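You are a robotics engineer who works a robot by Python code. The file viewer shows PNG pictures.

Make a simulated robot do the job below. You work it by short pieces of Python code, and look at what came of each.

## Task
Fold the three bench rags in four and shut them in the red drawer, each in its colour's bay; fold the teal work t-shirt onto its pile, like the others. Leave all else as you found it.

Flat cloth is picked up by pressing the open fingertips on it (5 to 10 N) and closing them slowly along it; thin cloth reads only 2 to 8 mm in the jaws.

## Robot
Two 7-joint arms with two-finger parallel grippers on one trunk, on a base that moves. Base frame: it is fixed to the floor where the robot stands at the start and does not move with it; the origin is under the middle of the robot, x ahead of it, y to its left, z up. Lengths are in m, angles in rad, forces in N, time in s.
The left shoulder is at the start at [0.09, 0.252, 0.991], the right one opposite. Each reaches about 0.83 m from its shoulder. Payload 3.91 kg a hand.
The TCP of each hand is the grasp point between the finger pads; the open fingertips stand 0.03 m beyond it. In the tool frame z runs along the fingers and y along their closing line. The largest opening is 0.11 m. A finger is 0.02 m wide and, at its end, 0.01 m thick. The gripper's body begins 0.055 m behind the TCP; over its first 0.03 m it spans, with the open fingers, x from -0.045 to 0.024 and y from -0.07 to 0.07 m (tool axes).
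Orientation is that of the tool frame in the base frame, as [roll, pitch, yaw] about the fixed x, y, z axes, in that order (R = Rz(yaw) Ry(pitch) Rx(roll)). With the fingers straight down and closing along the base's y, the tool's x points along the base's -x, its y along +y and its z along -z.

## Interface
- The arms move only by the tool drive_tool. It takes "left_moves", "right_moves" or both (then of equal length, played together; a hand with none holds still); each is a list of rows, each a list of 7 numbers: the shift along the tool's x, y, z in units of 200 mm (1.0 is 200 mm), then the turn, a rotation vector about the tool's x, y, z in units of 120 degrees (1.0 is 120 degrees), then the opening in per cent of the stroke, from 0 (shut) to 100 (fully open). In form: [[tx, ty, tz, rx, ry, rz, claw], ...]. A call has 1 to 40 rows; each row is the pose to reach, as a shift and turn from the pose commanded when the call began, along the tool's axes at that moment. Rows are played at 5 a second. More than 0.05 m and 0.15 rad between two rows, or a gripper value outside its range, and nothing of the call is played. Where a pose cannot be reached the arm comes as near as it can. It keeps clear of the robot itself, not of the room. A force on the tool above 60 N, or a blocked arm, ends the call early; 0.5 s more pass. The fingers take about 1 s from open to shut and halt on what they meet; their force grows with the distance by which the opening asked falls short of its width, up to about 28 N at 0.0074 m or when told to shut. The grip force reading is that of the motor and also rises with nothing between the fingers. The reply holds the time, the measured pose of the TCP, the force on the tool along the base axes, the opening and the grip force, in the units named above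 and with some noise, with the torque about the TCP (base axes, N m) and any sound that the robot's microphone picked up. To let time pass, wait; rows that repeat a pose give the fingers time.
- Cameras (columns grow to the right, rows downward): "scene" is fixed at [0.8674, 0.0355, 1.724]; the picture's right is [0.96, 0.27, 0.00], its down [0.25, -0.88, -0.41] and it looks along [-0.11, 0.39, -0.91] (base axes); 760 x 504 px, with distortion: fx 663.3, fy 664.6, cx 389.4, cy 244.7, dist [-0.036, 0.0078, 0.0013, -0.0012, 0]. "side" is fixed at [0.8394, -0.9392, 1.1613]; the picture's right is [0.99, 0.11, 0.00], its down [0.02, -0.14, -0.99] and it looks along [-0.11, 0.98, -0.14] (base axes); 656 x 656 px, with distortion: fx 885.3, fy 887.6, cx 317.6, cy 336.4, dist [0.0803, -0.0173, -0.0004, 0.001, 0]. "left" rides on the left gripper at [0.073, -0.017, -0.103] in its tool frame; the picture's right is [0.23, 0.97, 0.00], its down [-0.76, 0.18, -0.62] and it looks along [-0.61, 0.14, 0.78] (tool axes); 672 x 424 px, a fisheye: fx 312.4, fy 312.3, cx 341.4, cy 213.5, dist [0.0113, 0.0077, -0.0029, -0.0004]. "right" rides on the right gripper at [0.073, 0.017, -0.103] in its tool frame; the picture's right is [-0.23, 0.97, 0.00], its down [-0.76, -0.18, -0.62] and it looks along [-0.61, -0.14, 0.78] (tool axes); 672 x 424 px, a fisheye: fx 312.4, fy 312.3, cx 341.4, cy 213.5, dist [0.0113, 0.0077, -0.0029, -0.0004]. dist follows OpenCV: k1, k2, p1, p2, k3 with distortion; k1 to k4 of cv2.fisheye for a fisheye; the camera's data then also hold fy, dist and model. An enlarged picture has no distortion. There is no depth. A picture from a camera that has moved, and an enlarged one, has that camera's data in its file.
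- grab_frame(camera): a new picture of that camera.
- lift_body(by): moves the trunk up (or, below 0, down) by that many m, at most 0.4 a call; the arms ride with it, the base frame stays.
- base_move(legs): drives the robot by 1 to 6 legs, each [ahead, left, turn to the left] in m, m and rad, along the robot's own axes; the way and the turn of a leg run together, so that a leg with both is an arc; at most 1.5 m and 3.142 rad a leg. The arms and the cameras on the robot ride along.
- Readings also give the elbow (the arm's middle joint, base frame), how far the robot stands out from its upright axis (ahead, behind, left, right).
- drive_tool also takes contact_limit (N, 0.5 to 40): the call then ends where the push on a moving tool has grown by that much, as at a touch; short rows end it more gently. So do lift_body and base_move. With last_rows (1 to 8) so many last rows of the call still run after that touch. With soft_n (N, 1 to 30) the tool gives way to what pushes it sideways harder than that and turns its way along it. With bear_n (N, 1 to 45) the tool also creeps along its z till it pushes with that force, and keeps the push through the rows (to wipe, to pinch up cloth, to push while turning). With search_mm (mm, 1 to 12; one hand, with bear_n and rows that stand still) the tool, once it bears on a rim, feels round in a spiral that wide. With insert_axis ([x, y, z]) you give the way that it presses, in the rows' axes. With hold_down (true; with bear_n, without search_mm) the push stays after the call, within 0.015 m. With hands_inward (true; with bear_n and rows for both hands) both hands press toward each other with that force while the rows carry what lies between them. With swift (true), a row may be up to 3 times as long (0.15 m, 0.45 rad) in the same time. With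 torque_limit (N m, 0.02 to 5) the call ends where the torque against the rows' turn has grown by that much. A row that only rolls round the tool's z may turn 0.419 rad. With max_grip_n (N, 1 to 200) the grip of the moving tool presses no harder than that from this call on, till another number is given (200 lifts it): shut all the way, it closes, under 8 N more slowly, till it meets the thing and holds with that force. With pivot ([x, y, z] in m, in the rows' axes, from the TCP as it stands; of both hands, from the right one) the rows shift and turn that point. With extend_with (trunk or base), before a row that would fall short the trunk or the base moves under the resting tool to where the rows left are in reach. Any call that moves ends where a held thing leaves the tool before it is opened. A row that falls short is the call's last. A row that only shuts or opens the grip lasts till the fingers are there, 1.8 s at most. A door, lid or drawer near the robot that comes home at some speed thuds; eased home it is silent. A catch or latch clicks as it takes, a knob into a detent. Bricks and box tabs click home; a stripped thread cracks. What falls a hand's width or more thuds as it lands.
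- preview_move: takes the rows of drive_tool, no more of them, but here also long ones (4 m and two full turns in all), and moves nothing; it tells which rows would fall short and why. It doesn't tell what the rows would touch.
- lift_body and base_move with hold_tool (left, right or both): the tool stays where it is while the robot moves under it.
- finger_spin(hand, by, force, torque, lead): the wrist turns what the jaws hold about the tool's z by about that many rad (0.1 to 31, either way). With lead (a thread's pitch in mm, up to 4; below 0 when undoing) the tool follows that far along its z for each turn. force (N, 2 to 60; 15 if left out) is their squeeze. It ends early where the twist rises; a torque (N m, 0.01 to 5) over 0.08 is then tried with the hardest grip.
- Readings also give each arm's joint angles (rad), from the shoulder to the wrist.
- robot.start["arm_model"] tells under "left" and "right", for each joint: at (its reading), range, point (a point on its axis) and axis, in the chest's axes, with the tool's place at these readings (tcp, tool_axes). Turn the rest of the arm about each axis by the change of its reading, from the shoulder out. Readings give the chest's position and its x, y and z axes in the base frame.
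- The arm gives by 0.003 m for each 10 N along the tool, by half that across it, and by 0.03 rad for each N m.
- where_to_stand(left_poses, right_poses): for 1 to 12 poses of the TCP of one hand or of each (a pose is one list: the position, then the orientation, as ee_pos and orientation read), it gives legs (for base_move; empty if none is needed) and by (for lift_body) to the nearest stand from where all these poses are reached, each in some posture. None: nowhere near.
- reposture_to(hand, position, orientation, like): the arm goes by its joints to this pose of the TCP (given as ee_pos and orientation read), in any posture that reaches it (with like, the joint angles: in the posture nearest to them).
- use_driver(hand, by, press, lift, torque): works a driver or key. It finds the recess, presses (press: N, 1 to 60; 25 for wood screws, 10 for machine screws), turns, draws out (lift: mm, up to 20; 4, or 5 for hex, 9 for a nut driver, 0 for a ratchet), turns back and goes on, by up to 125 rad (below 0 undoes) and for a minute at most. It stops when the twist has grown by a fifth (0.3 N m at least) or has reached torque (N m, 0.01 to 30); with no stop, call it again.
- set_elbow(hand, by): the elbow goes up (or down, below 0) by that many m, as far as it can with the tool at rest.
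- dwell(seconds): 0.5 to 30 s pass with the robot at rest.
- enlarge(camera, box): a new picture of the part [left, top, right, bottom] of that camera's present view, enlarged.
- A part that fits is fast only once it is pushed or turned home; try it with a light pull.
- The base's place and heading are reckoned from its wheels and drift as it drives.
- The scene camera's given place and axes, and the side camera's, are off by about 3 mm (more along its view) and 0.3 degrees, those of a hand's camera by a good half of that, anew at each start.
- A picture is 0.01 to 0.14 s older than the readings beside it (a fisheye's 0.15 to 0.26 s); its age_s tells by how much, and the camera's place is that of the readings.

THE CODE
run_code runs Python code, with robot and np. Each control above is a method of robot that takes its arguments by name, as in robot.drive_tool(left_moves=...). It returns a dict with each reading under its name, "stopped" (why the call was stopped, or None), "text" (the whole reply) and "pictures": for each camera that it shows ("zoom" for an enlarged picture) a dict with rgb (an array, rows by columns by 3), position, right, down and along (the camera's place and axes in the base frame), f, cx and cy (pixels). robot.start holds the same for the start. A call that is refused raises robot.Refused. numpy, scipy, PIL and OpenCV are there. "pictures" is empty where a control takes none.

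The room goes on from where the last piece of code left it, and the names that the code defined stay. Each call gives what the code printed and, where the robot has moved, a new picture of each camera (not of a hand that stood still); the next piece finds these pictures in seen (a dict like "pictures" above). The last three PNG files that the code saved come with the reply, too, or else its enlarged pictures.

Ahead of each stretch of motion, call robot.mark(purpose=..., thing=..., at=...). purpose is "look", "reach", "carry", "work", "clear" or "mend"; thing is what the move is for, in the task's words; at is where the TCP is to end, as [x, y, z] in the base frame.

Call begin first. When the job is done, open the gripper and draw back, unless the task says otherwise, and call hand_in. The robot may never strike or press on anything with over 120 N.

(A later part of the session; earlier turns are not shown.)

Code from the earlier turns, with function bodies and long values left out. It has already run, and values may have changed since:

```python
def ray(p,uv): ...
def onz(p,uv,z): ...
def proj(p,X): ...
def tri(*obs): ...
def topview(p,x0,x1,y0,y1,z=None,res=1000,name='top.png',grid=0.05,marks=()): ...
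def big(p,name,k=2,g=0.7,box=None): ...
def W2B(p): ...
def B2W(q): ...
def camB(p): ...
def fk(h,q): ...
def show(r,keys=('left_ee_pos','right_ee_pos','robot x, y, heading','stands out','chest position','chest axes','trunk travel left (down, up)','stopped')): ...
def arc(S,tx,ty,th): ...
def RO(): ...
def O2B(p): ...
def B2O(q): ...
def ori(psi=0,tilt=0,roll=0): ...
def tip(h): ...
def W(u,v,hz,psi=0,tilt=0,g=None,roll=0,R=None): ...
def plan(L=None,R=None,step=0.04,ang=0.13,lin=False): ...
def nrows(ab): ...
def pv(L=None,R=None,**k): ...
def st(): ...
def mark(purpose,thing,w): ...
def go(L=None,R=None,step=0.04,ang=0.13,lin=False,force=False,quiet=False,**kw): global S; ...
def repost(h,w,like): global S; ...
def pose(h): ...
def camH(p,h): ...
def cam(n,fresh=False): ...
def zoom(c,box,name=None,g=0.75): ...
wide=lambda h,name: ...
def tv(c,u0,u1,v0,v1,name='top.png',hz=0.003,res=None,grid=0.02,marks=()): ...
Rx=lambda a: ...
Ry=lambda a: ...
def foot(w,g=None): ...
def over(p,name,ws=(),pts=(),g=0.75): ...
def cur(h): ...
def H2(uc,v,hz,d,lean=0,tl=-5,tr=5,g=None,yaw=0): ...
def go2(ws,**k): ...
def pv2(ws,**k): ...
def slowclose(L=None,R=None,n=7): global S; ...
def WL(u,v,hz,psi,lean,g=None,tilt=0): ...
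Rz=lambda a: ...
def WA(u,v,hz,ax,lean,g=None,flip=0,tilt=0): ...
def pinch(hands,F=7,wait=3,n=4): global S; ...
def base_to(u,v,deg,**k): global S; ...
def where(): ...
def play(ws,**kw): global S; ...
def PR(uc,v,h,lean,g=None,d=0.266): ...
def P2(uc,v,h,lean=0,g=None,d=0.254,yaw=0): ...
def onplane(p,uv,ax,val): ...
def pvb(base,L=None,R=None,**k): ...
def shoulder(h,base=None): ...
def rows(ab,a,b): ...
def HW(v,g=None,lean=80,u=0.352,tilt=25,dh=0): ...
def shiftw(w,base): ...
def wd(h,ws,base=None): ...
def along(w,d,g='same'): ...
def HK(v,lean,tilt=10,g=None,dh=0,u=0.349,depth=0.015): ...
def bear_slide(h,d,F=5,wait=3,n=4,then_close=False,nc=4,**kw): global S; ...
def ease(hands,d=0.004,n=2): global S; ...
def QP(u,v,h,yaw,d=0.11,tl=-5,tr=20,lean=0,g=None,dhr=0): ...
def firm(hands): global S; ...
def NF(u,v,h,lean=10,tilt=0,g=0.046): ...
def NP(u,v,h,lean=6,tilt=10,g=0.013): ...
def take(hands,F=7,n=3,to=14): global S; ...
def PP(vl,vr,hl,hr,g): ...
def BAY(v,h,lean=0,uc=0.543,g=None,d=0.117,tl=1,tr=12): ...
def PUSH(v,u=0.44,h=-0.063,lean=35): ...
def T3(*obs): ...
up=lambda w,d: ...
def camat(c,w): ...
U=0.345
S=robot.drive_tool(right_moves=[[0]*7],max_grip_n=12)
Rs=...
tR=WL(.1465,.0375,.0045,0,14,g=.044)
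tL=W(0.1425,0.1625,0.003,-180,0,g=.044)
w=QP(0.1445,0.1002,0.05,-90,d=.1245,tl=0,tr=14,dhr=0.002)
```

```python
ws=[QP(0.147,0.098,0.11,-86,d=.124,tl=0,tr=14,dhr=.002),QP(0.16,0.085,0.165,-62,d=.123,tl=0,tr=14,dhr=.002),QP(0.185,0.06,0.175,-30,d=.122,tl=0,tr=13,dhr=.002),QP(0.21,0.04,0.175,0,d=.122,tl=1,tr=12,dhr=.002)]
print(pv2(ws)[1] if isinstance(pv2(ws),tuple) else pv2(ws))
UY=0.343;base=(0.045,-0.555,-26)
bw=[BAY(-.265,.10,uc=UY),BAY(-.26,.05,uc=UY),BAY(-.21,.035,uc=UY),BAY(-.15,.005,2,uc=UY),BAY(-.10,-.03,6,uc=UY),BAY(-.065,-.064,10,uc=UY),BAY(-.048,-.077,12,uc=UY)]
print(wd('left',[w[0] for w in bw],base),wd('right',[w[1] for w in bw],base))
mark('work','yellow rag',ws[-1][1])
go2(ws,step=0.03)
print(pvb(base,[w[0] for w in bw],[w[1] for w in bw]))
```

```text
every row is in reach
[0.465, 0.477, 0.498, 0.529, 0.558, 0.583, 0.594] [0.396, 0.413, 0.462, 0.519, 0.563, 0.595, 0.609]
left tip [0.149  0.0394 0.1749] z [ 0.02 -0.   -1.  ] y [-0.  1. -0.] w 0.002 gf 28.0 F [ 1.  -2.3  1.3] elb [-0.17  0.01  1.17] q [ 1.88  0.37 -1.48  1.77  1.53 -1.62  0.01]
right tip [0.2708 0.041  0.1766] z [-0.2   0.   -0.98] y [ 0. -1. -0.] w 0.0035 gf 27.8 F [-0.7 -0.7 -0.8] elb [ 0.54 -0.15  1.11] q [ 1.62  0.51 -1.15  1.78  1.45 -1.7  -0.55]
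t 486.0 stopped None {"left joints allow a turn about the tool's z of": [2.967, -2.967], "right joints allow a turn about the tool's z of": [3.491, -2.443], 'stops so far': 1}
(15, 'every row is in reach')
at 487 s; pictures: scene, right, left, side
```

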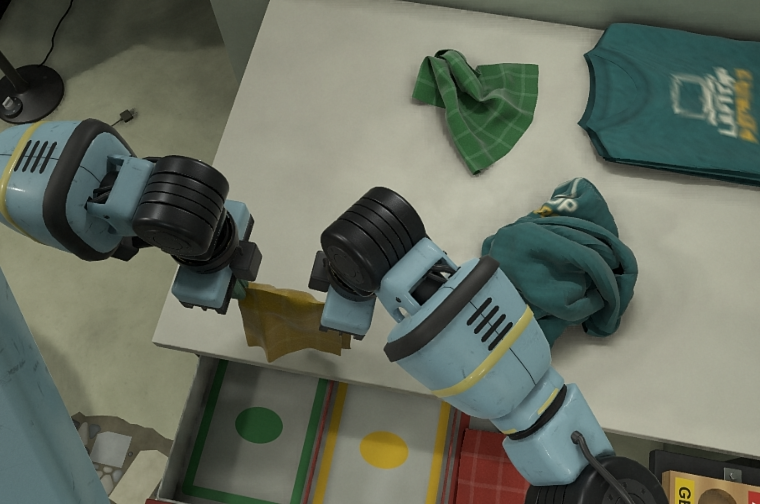

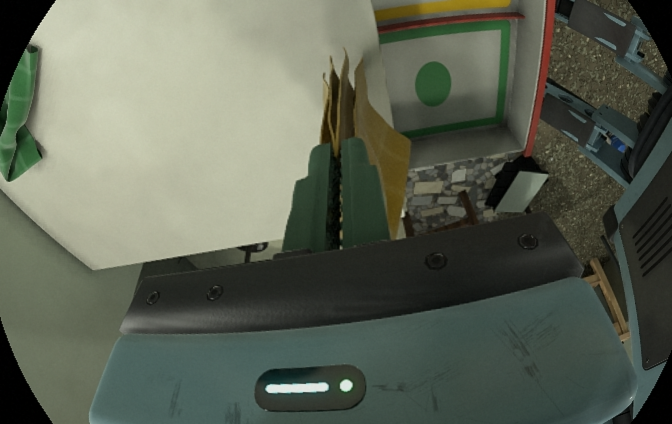

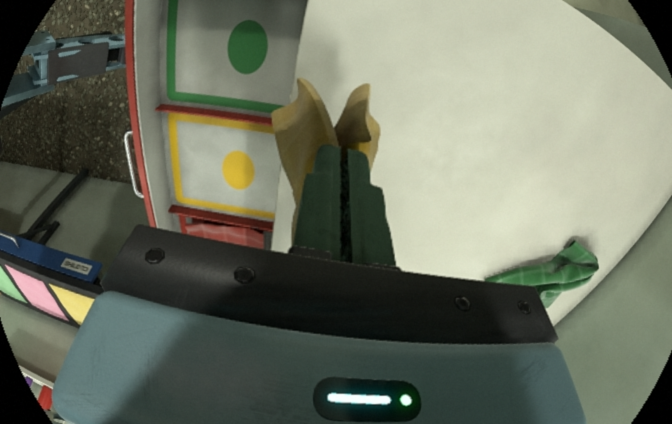

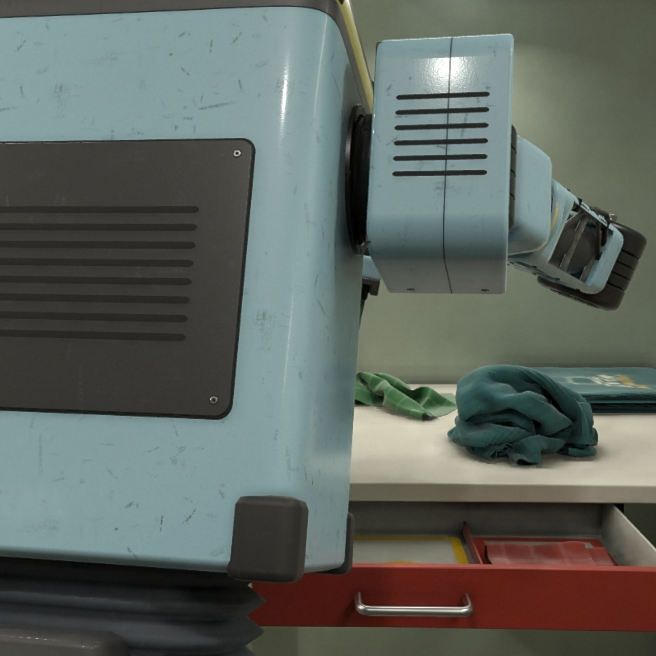

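```python
mark('carry','yellow rag',bw[0][1])
base_to(*base)
D=.122
bw=[BAY(v,h,l,uc=UY,d=D) for v,h,l in [(-.265,.10,0),(-.26,.05,0),(-.21,.035,0),(-.15,.005,2),(-.10,-.03,6),(-.065,-.064,10),(-.048,-.077,12)]]
go2([QP(0.32,-0.225,0.155,-6,d=D,tl=1,tr=12,dhr=.002),bw[0]],step=0.03)
q=tv('left',0.18,0.52,-0.30,0.04,'a.png',hz=-0.092)
q=tv('right',0.18,0.52,-0.30,0.04,'b.png',hz=-0.092)
```

```text
base [  0.05   -0.554 -26.304] None None
left tip [ 0.2817 -0.2657  0.1001] z [ 0.02 -0.   -1.  ] y [ 0.  1. -0.] w 0.002 gf 28.0 F [ 0.9 -1.7  1.2] elb [-0.   -0.11  1.13] q [ 1.75  0.06 -1.61  1.79  1.37 -1.55  0.62]
right tip [ 0.4039 -0.2658  0.1023] z [-0.21  0.   -0.98] y [-0. -1. -0.] w 0.0035 gf 28.1 F [-1.1 -0.7 -0.7] elb [ 0.6  -0.53  1.08] q [ 1.41  0.85 -1.15  2.02  1.44 -1.59 -0.94]
t 492.5 stopped None {"left joints allow a turn about the tool's z of": [3.665, -2.443], "right joints allow a turn about the tool's z of": [4.014, -2.094], 'stops so far': 1}
at 493 s; pictures: scene, right, left, side, a.png, b.png
```

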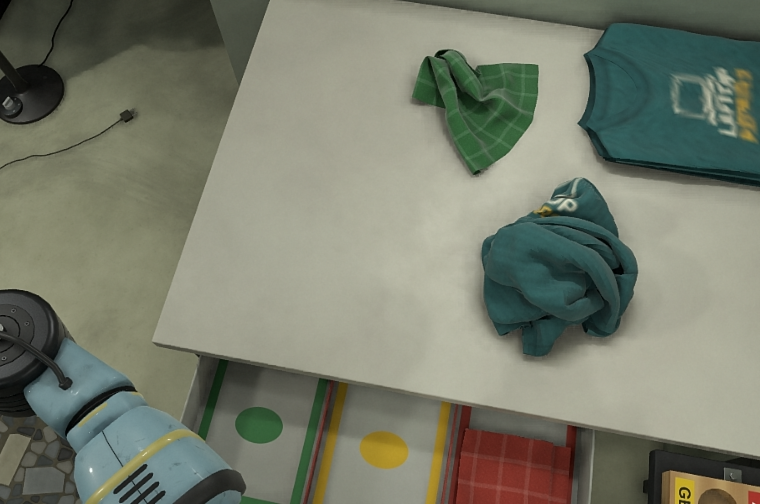

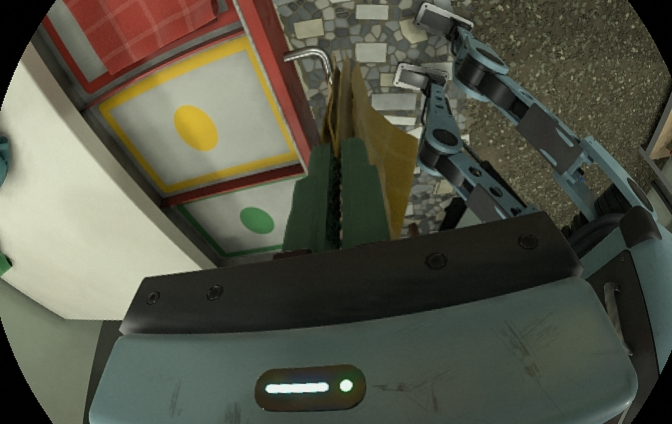

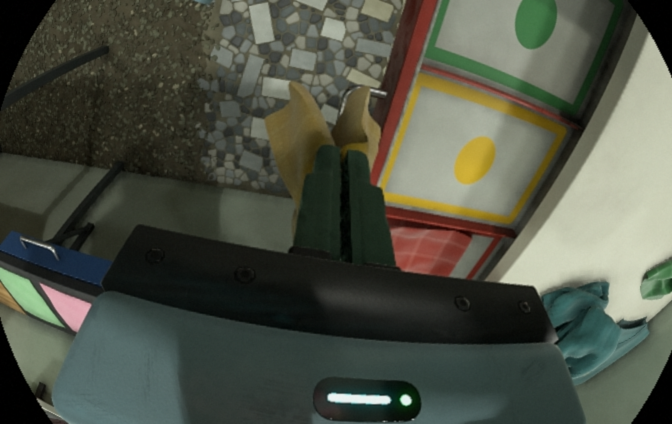

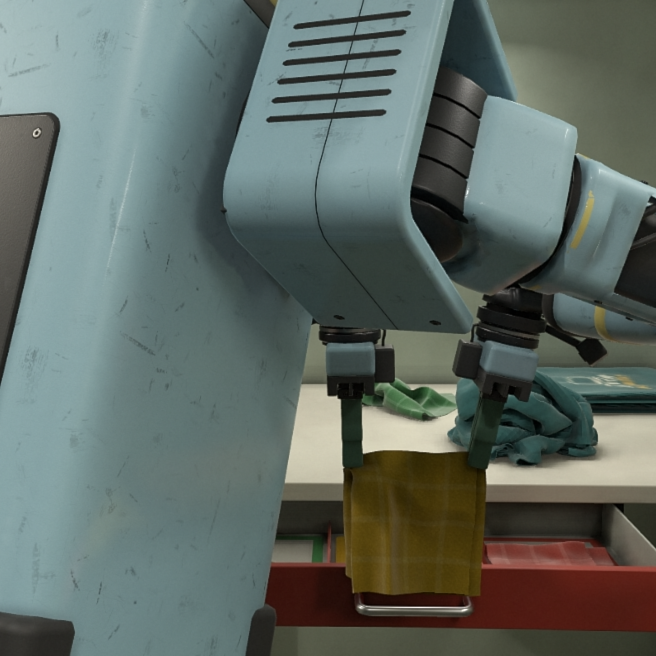

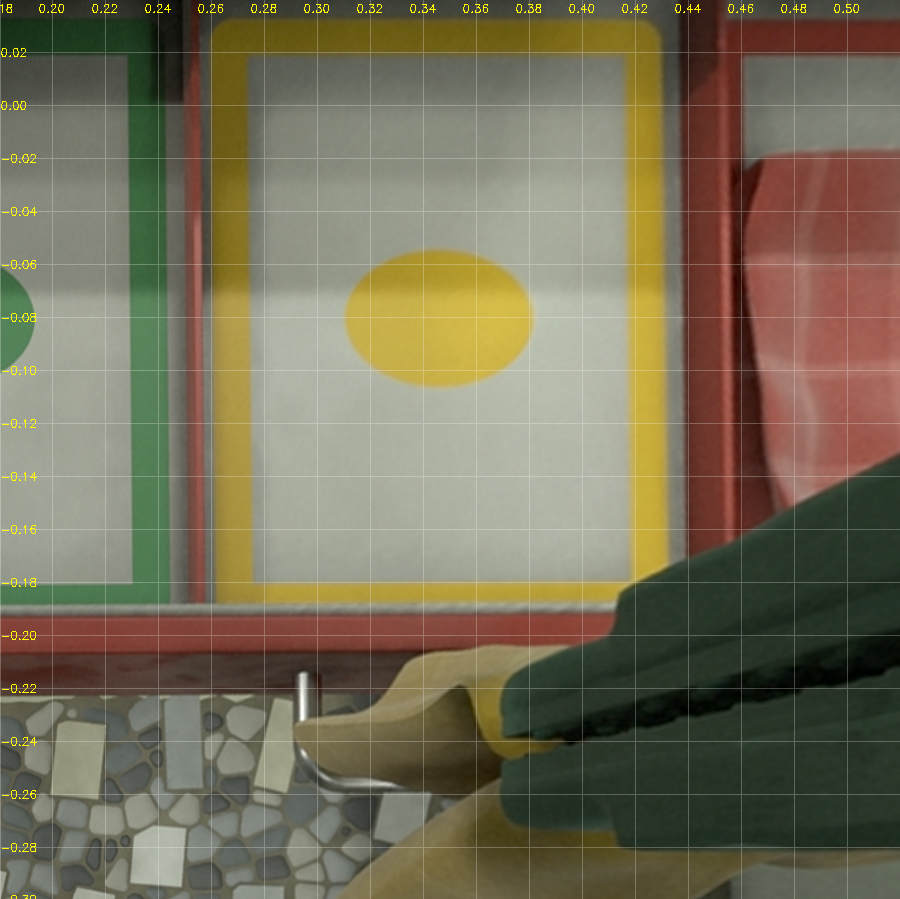

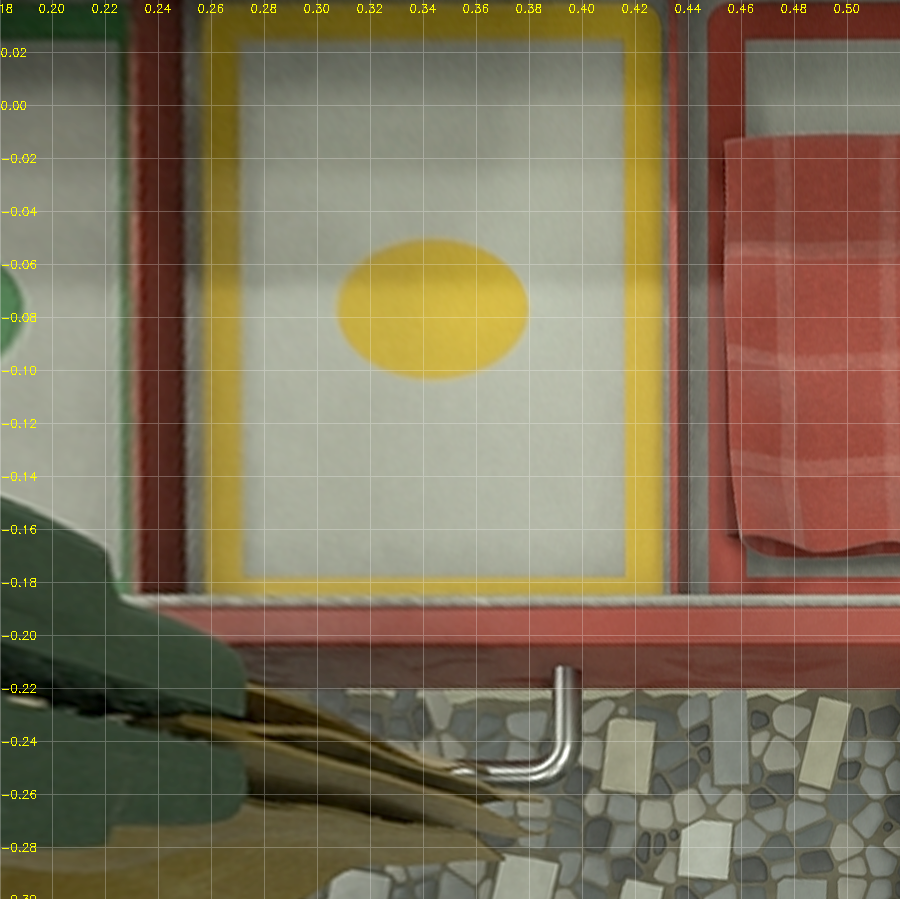

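```python
UY=0.3435
bw=[BAY(v,h,l,uc=UY,d=D) for v,h,l in [(-.235,.088,0),(-.192,.052,0),(-.146,.008,2),(-.10,-.03,6),(-.065,-.064,10),(-.048,-.077,12)]]
mark('carry','yellow rag',bw[-1][1])
go2(bw,step=0.022)
q=tv('left',0.20,0.48,-0.24,0.04,'a.png',hz=-0.086)
q=tv('right',0.20,0.48,-0.24,0.04,'b.png',hz=-0.086)
```

```text
left tip [ 0.2816 -0.048  -0.0764] z [ 0.02  0.21 -0.98] y [-0.    0.98  0.21] w 0.002 gf 28.2 F [ 0.1 -1.8  1.7] elb [-0.02 -0.12  1.06] q [ 1.55  0.08 -1.78  1.09  1.09 -1.18  0.08]
right tip [ 0.4048 -0.0488 -0.0755] z [-0.2   0.2  -0.96] y [ 0.   -0.98 -0.21] w 0.0035 gf 28.1 F [-0.  -1.  -0.5] elb [ 0.47 -0.39  1.02] q [ 1.36  0.23 -1.24  0.88  1.21 -1.12 -1.5 ]
t 496.6 stopped None {"left joints allow a turn about the tool's z of": [3.142, -3.491], "right joints allow a turn about the tool's z of": [4.712, -1.396], 'stops so far': 1}
at 497 s; pictures: scene, right, left, side, a.png, b.png
```

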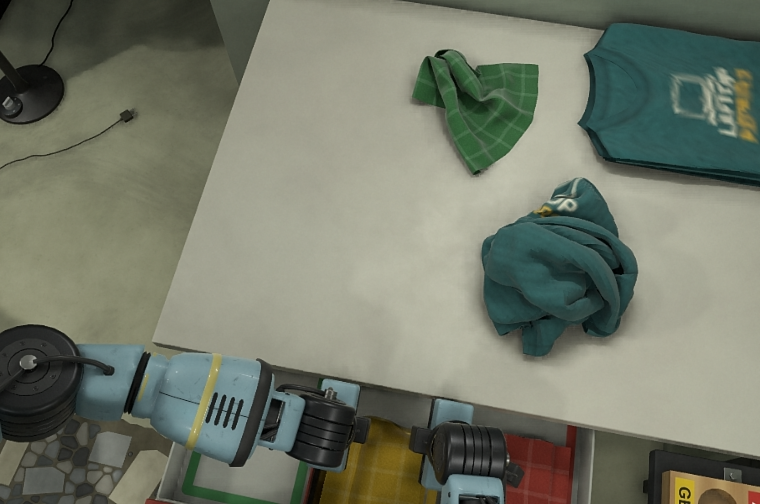

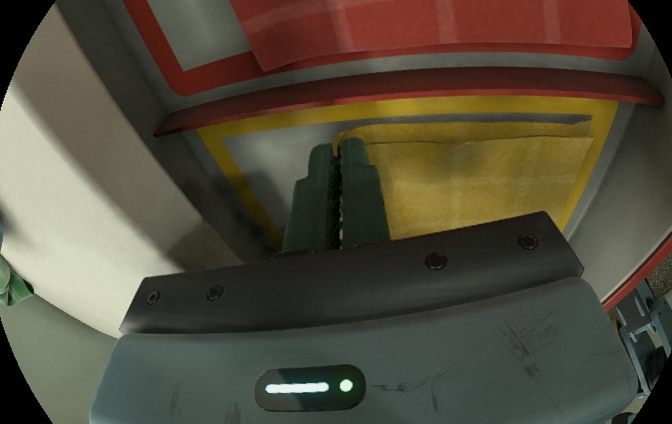

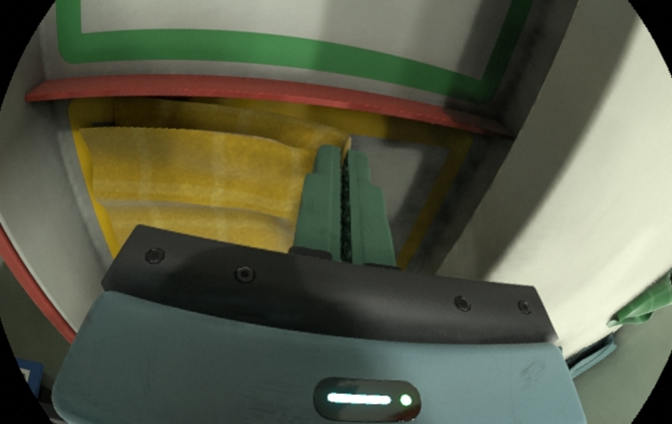

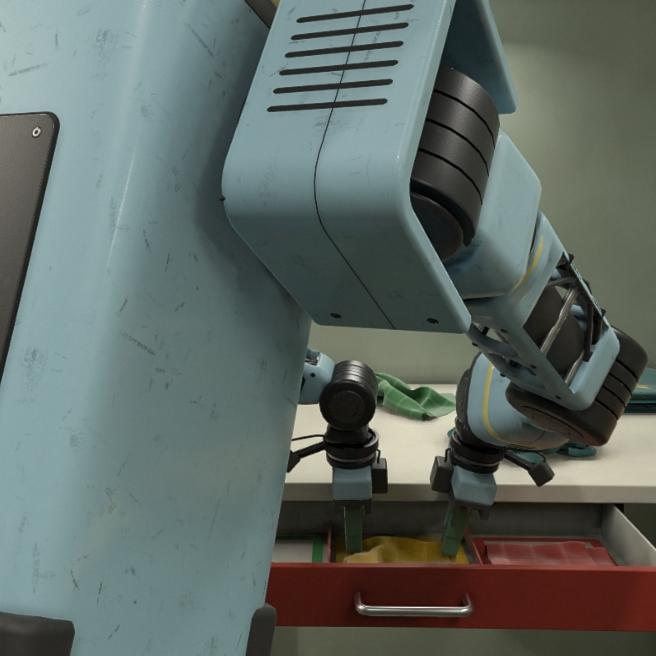

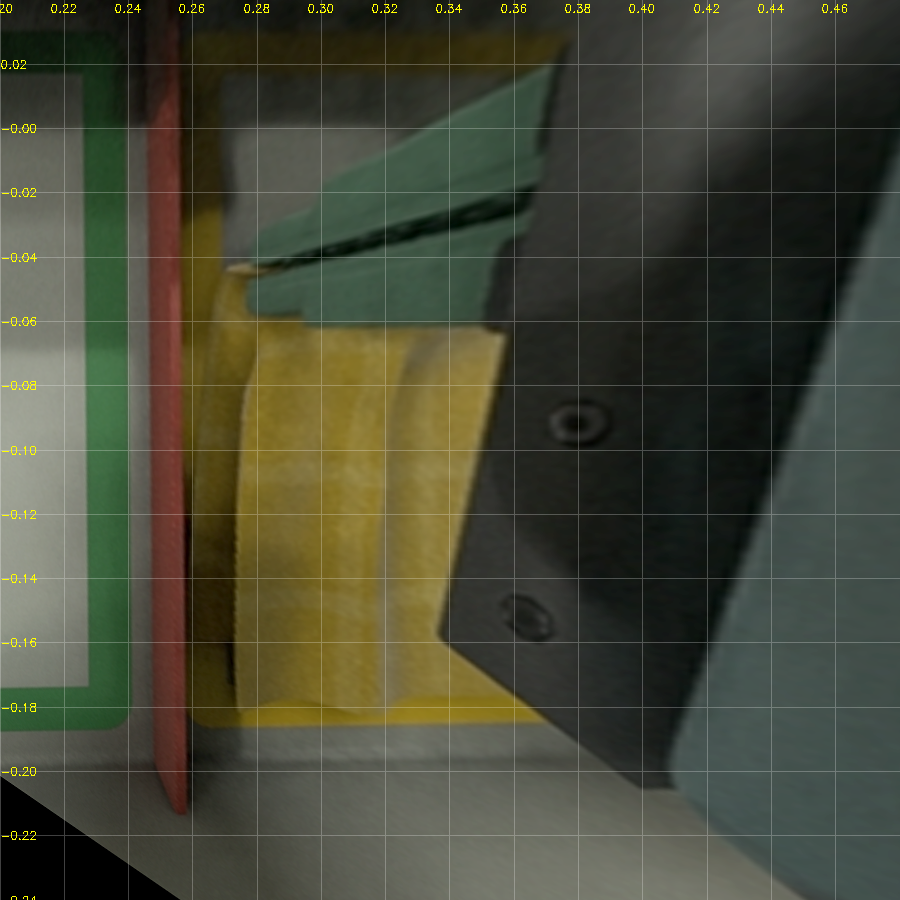

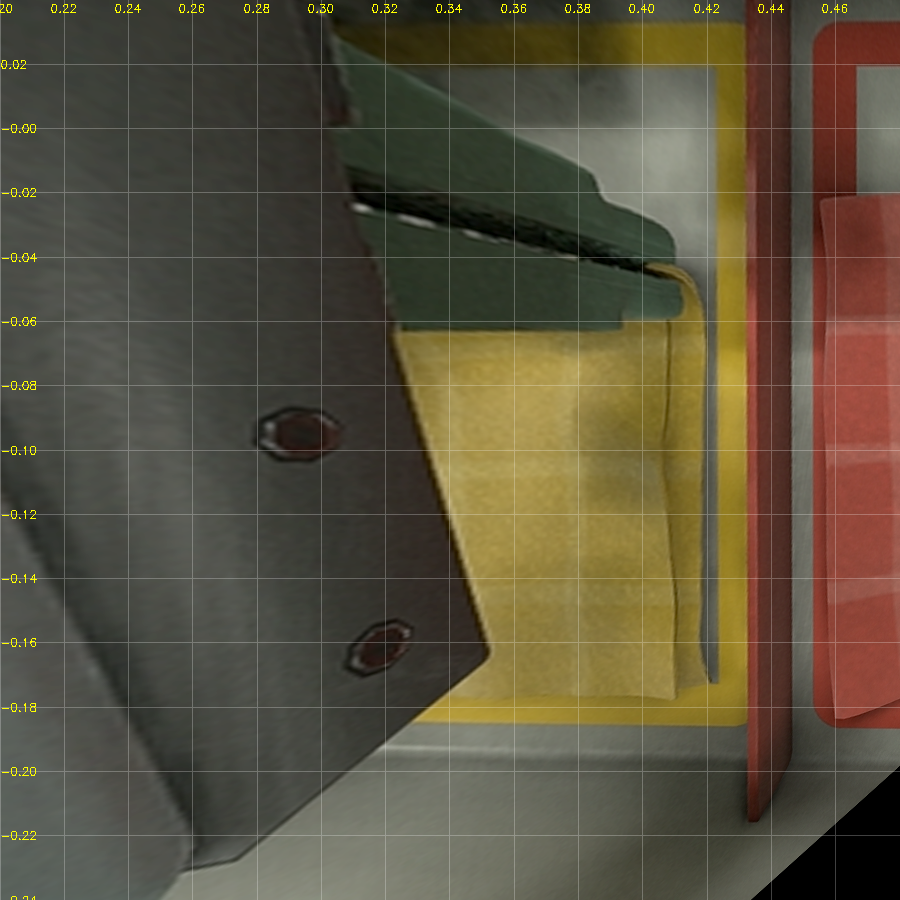

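```python
ws=[BAY(-.047,-.075,14,uc=UY,d=D,g=.026),BAY(-.034,-.071,18,uc=UY,d=D,g=.026),BAY(-.04,-.03,16,uc=UY,d=D,g=.026),BAY(-.06,.04,10,uc=UY,d=.135,g=.03)]
mark('clear','yellow rag',ws[-1][1])
go2(ws,step=0.025)
q=tv('left',0.20,0.48,-0.24,0.04,'a.png',hz=-0.086)
q=tv('right',0.20,0.48,-0.24,0.04,'b.png',hz=-0.086)
z=zoom('side',[290,490,520,620],'c')
```

```text
left tip [ 0.2767 -0.0597  0.0403] z [ 0.02  0.17 -0.98] y [-0.    0.98  0.17] w 0.0296 gf 0.0 F [ 0.2 -1.8  1.4] elb [-0.04 -0.09  1.12] q [ 1.74  0.19 -1.7   1.38  1.23 -1.38  0.15]
right tip [ 0.4114 -0.0595  0.0422] z [-0.22  0.17 -0.96] y [ 0.   -0.98 -0.17] w 0.0284 gf 0.1 F [ 0.  -0.5 -0.7] elb [ 0.51 -0.4   1.06] q [ 1.49  0.38 -1.21  1.19  1.28 -1.36 -1.33]
t 498.6 stopped None {"left joints allow a turn about the tool's z of": [3.142, -3.665], "right joints allow a turn about the tool's z of": [4.887, -1.571], 'stops so far': 1}
at 499 s; pictures: scene, right, left, side, a.png, b.png, c.png
```

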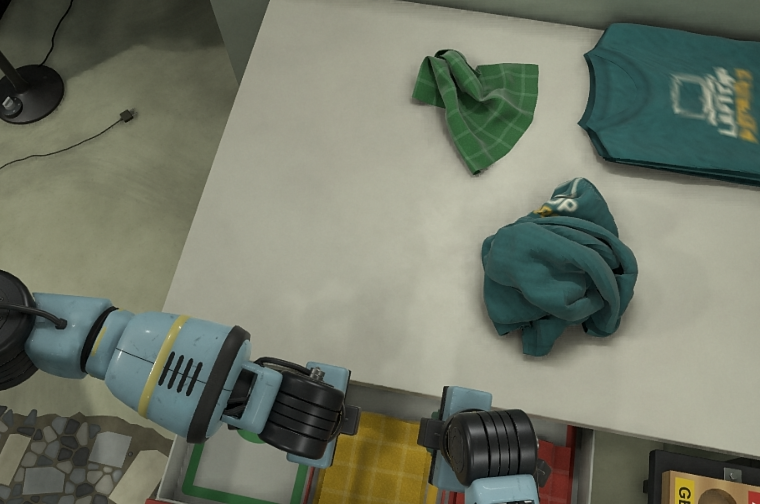

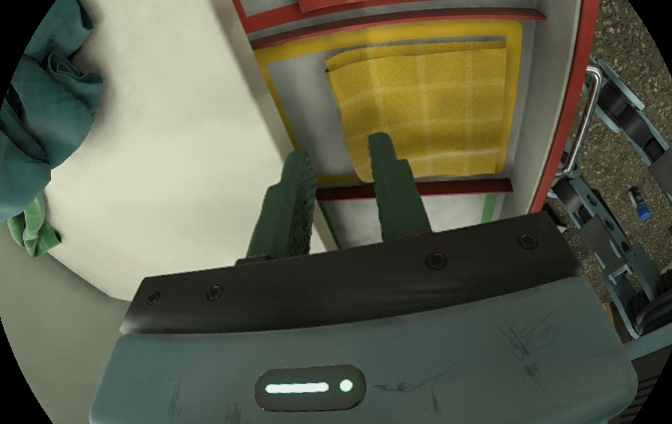

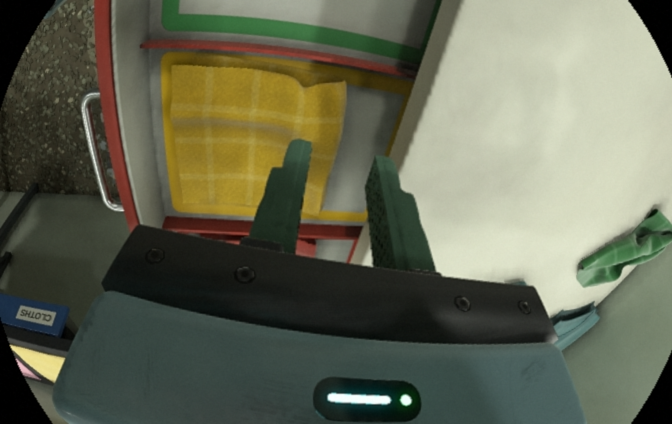

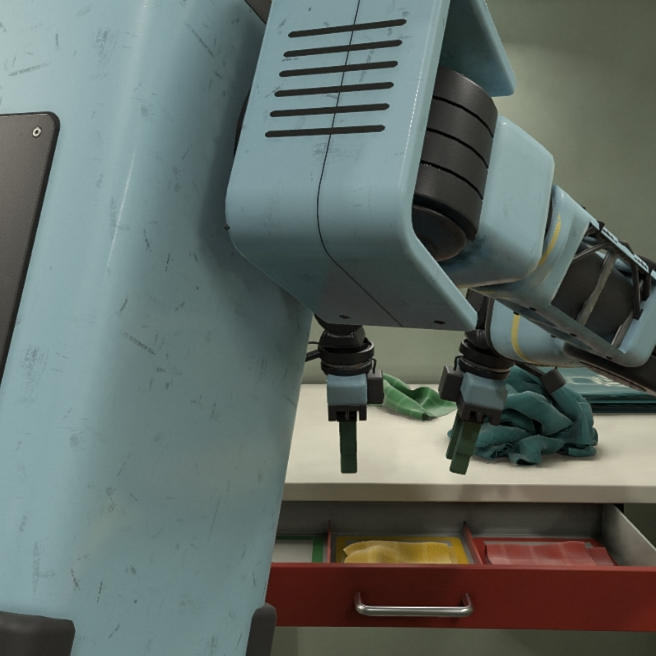

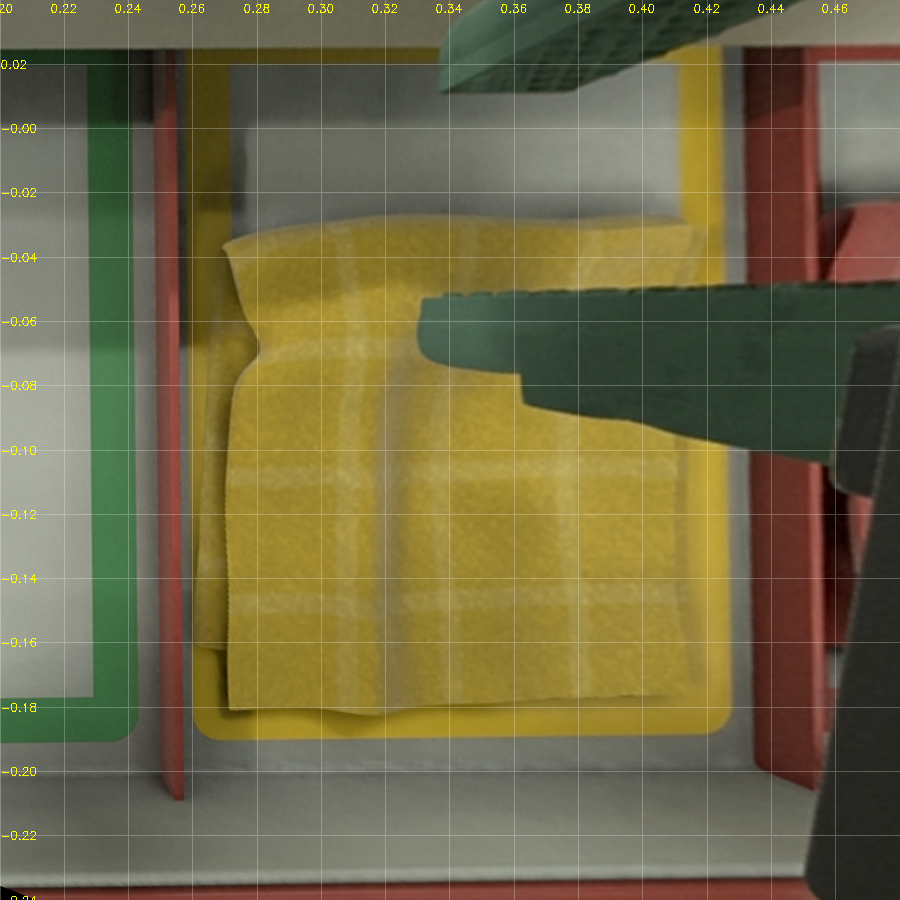

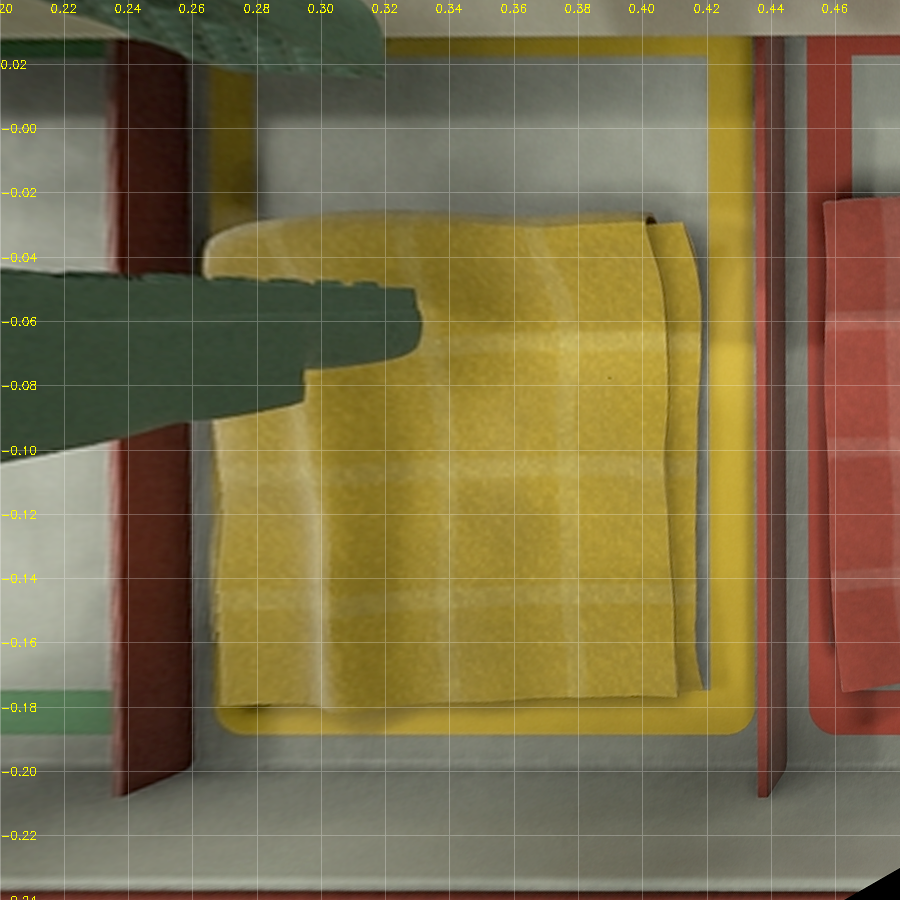

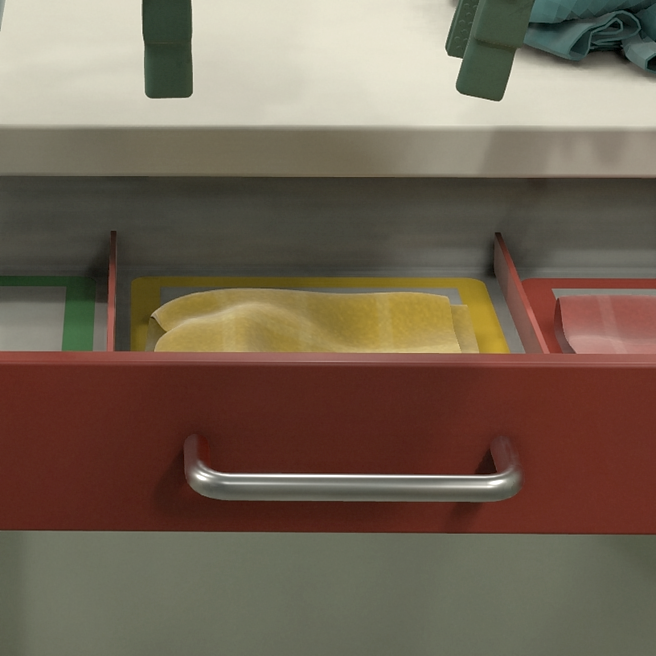

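```python
q=tv('scene',0.24,0.56,0.33,0.65,'a.png')
z=zoom('scene',[400,35,555,185],'b')
z=zoom('side',[355,360,470,430],'c')
```

```text
at 499 s; pictures: a.png, b.png, c.png
```

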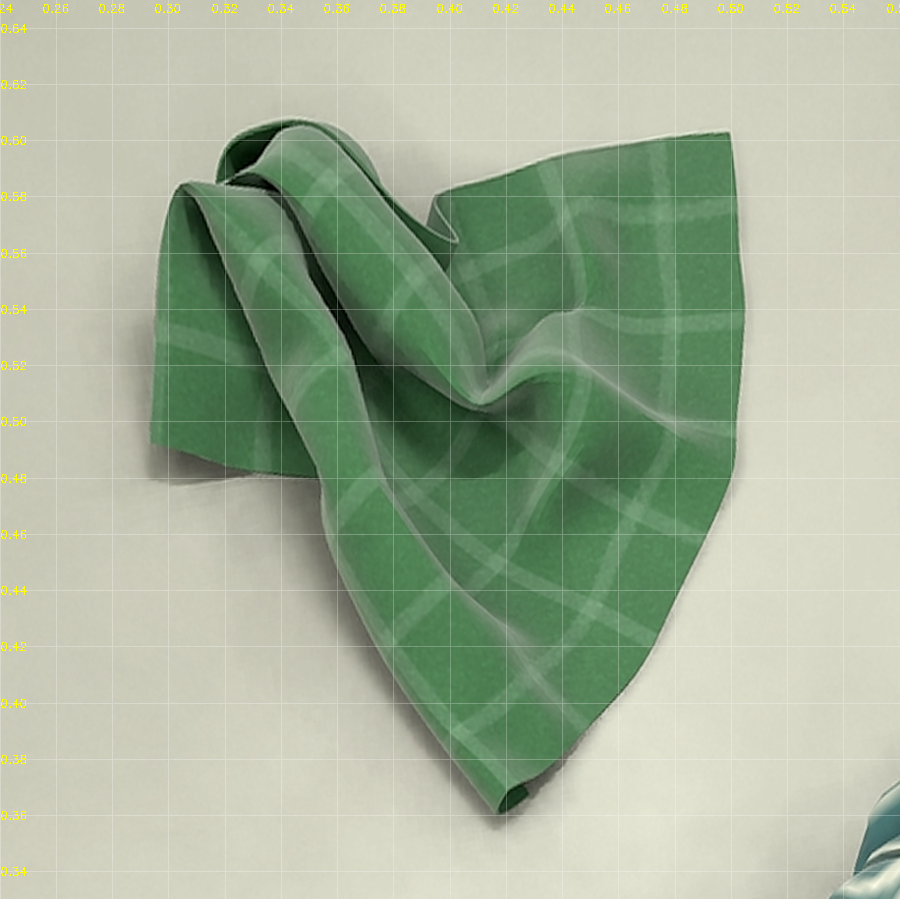

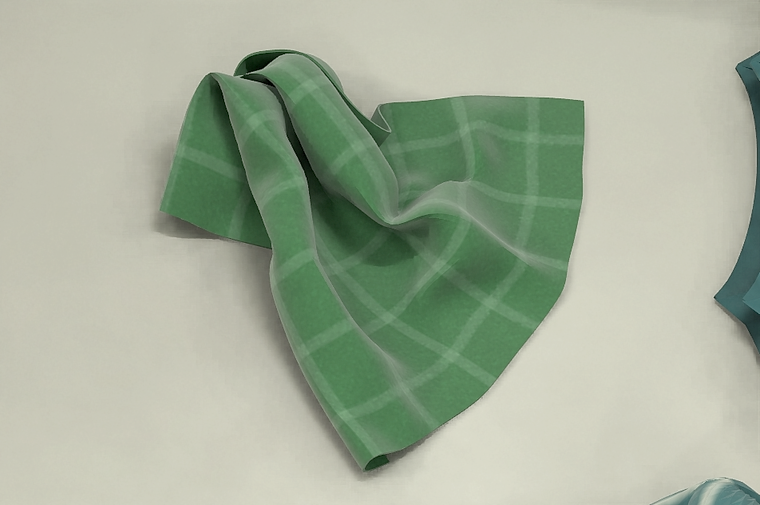

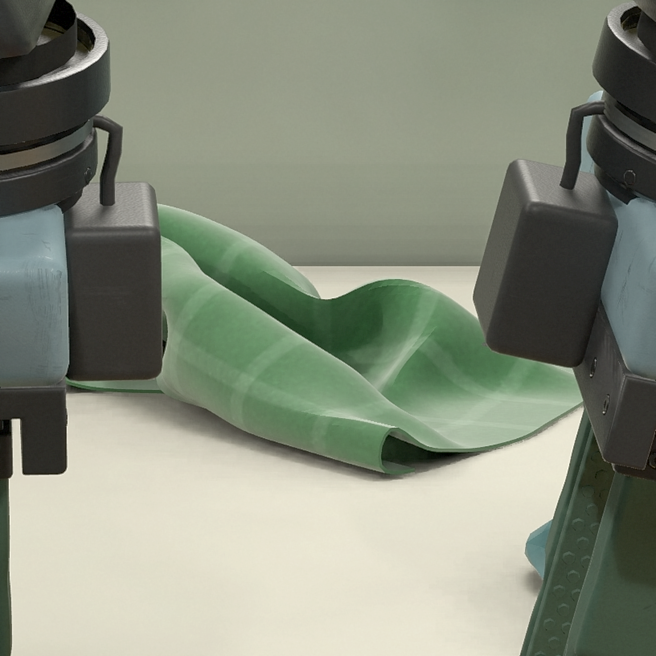

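```python
print({k:v for k,v in S.items() if k not in ('pictures','text') and ('stand' in k or 'out' in k or 'chest' in k)})
tg=lambda t,h=0.004:W(0.410,0.391,h,-52,t,g=.042)
for b in [(0.30,-0.37,-22),(0.33,-0.37,-22),(0.30,-0.37,-28),(0.27,-0.37,-30),(0.25,-0.37,-25)]:
    print(b,[wd('left',[tg(t)],b) for t in (15,20,25,30)])
```

```text
{"left joints allow a turn about the tool's z of": [3.142, -3.665], "right joints allow a turn about the tool's z of": [4.887, -1.571], 'stands out': [0.66, 0.28, 0.35, 0.43], 'chest position': [0.5958, -0.3211, 1.1966], 'chest axes': [[0.314, 0.8791, -0.3586], [-0.9417, 0.3364, 0.0], [0.1206, 0.3377, 0.9335]]}
(0.3, -0.37, -22) [[0.675], [0.661], [0.648], [0.637]]
(0.33, -0.37, -22) [[0.663], [0.65], [0.637], [0.626]]
(0.3, -0.37, -28) [[0.65], [0.636], [0.623], [0.612]]
(0.27, -0.37, -30) [[0.654], [0.64], [0.627], [0.615]]
(0.25, -0.37, -25) [[0.685], [0.67], [0.657], [0.644]]
at 499 s; pictures: none, as the robot has not moved
```

```python
S1=(0.295,-0.372,-28)
tL=W(0.410,0.391,0.004,-52,23,g=.042)
L1=shiftw(W(0.32,0.25,0.11,-70,14,g=.042),S1);R1=shiftw(WL(0.57,-0.02,0.19,80,8,g=.042,tilt=8),S1)
print(L1[0],R1[0],wd('left',[L1]),wd('right',[R1]))
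mark('reach','green rag',tL)
go(L=[L1],R=[R1],quiet=True)
base_to(*S1)
hov=up(along(tL,-0.03),0.012)
go(L=[W(0.36,0.33,0.085,-58,20,g=.042),hov])
q=tv('left',0.33,0.51,0.31,0.49,'a.png',hz=0.008,grid=0.01)
over(cam('left',True),'b',[tL])
z=zoom('left',[200,40,480,220],'c')
```

```text
[0.0498 0.0658 0.9321] [ 0.3187 -0.1987  1.0123] [0.482] [0.397]
base [  0.297  -0.375 -28.138] None None
left tip [0.4011 0.3838 0.044 ] z [ 0.31  0.24 -0.92] y [-0.61  0.79  0.  ] w 0.0406 gf 0.0 F [ 0.5 -1.4  1.1] elb [0.12 0.11 1.11] q [ 1.66  0.49 -1.47  0.84  1.44 -0.98 -0.09]
right tip [ 0.5708 -0.0228  0.1898] z [-0.13  0.16 -0.98] y [-0.17 -0.98 -0.13] w 0.0406 gf 0.0 F [-0.  -0.4 -1. ] elb [ 0.8  -0.26  1.1 ] q [ 1.61  0.53 -1.14  2.    1.37 -1.72 -0.52]
t 504.5 stopped None {"left joints allow a turn about the tool's z of": [2.793, -3.142], 'stops so far': 1}
at 504 s; pictures: scene, right, left, side, a.png, b.png, c.png
```

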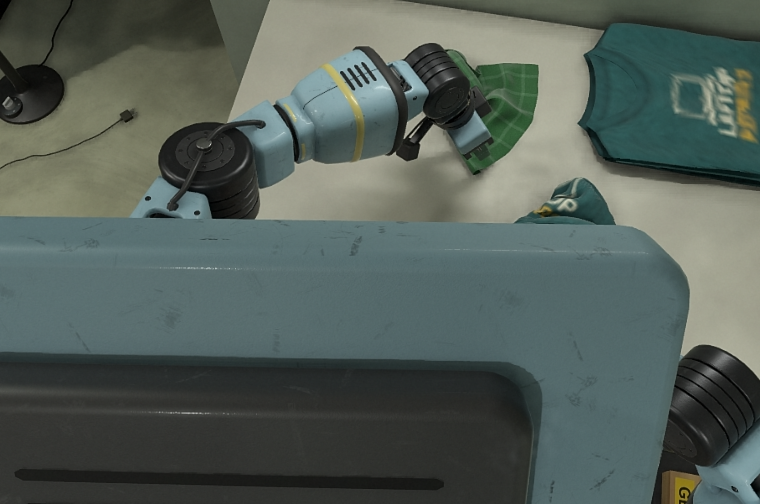

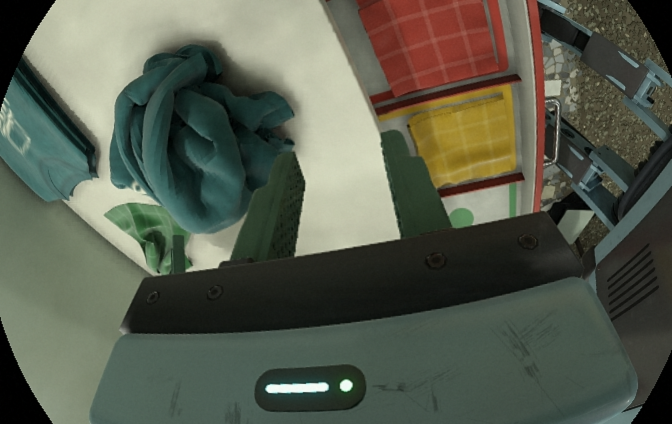

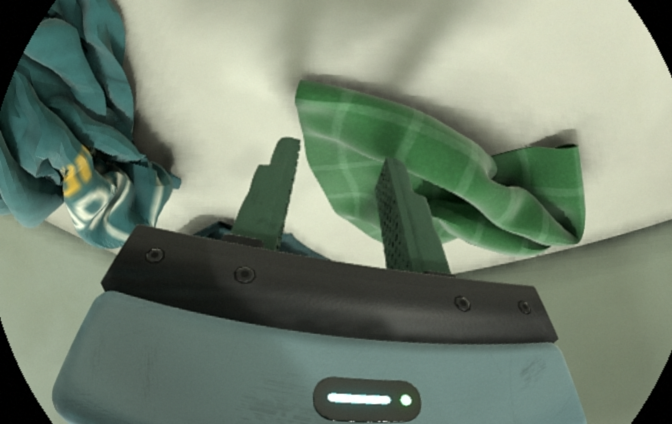

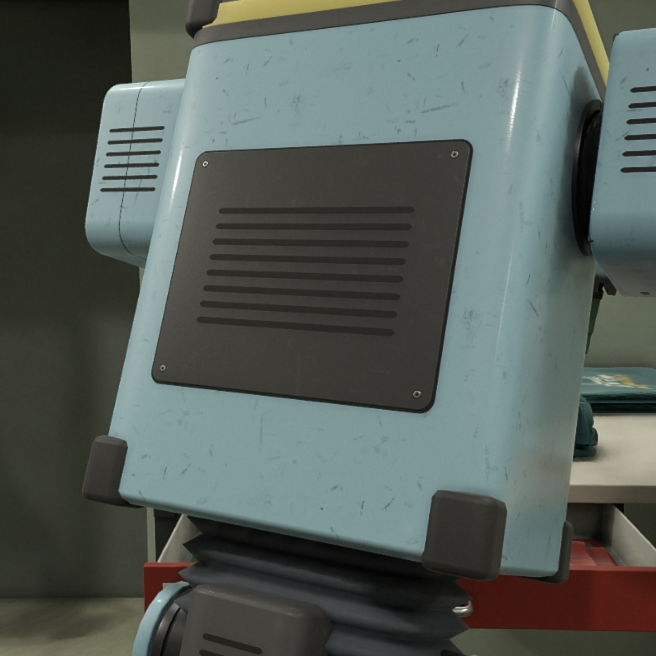

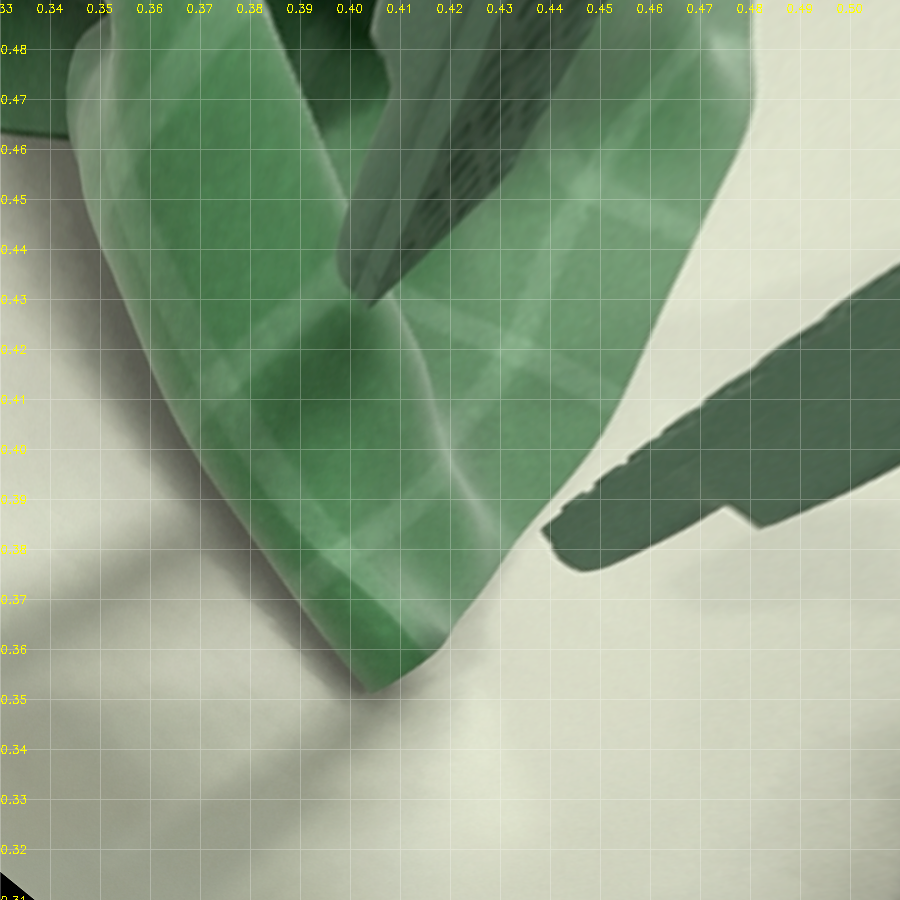

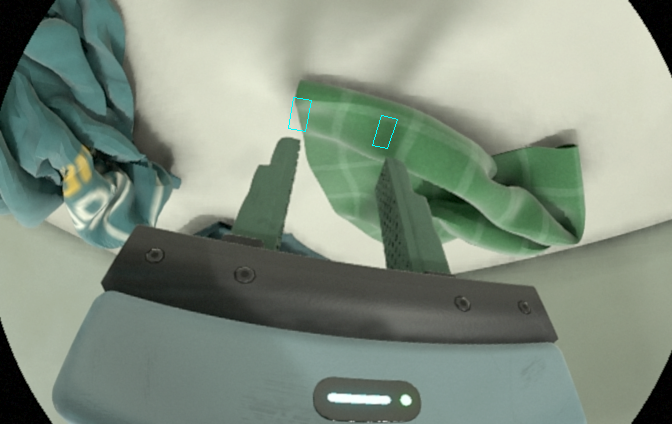

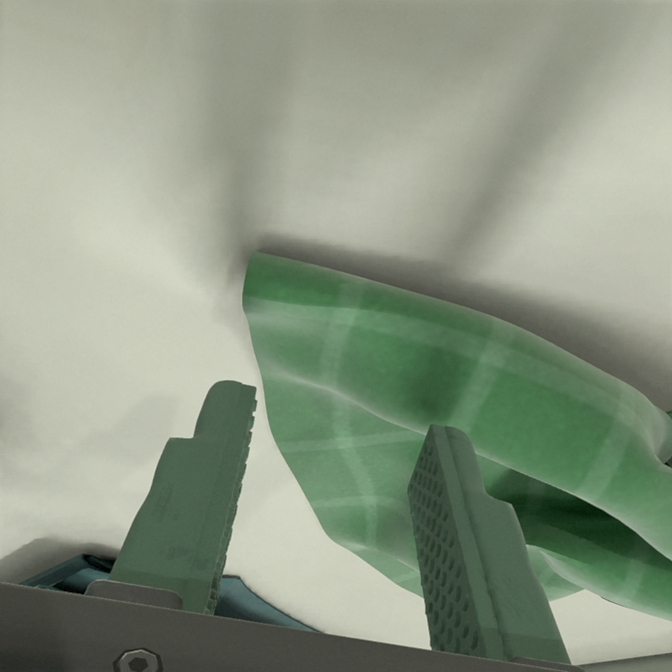

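```python
tL=W(0.402,0.3895,0.005,-47,20,g=.042);print(wd('left',[tL]))
go(L=[up(along(tL,-0.008),0.016),tL],step=0.02,quiet=True)
print(S['left_wrist_force'])
take(['left'])
print(firm(['left']))
z=zoom('left',[220,60,480,240],'c')
q=tv('scene',0.24,0.56,0.30,0.62,'a.png')
```

```text
[0.634]
[1.1, -0.9, 2.8]
pressed [('left', 0.0052, 7.2, 0.0133)] 507.1
left tip [0.4016 0.3896 0.0054] z [ 0.25  0.23 -0.94] y [-0.68  0.73 -0.  ] w 0.0038 gf 3.8 F [ 1.  -1.1  3.1] elb [0.16 0.1  1.09] q [ 1.62  0.36 -1.46  0.59  1.44 -0.98 -0.11]
right tip [ 0.5708 -0.023   0.1894] z [-0.13  0.16 -0.98] y [-0.17 -0.98 -0.13] w 0.0406 gf 0.0 F [-0.3 -0.8 -0.6] elb [ 0.8  -0.26  1.1 ] q [ 1.61  0.53 -1.14  2.    1.37 -1.72 -0.52]
t 507.6 stopped None {"left joints allow a turn about the tool's z of": [2.793, -3.142], 'stops so far': 1}
shut [('left', 0.0032, 27.8)] 508.5
True
at 509 s; pictures: scene, left, side, c.png, a.png
```

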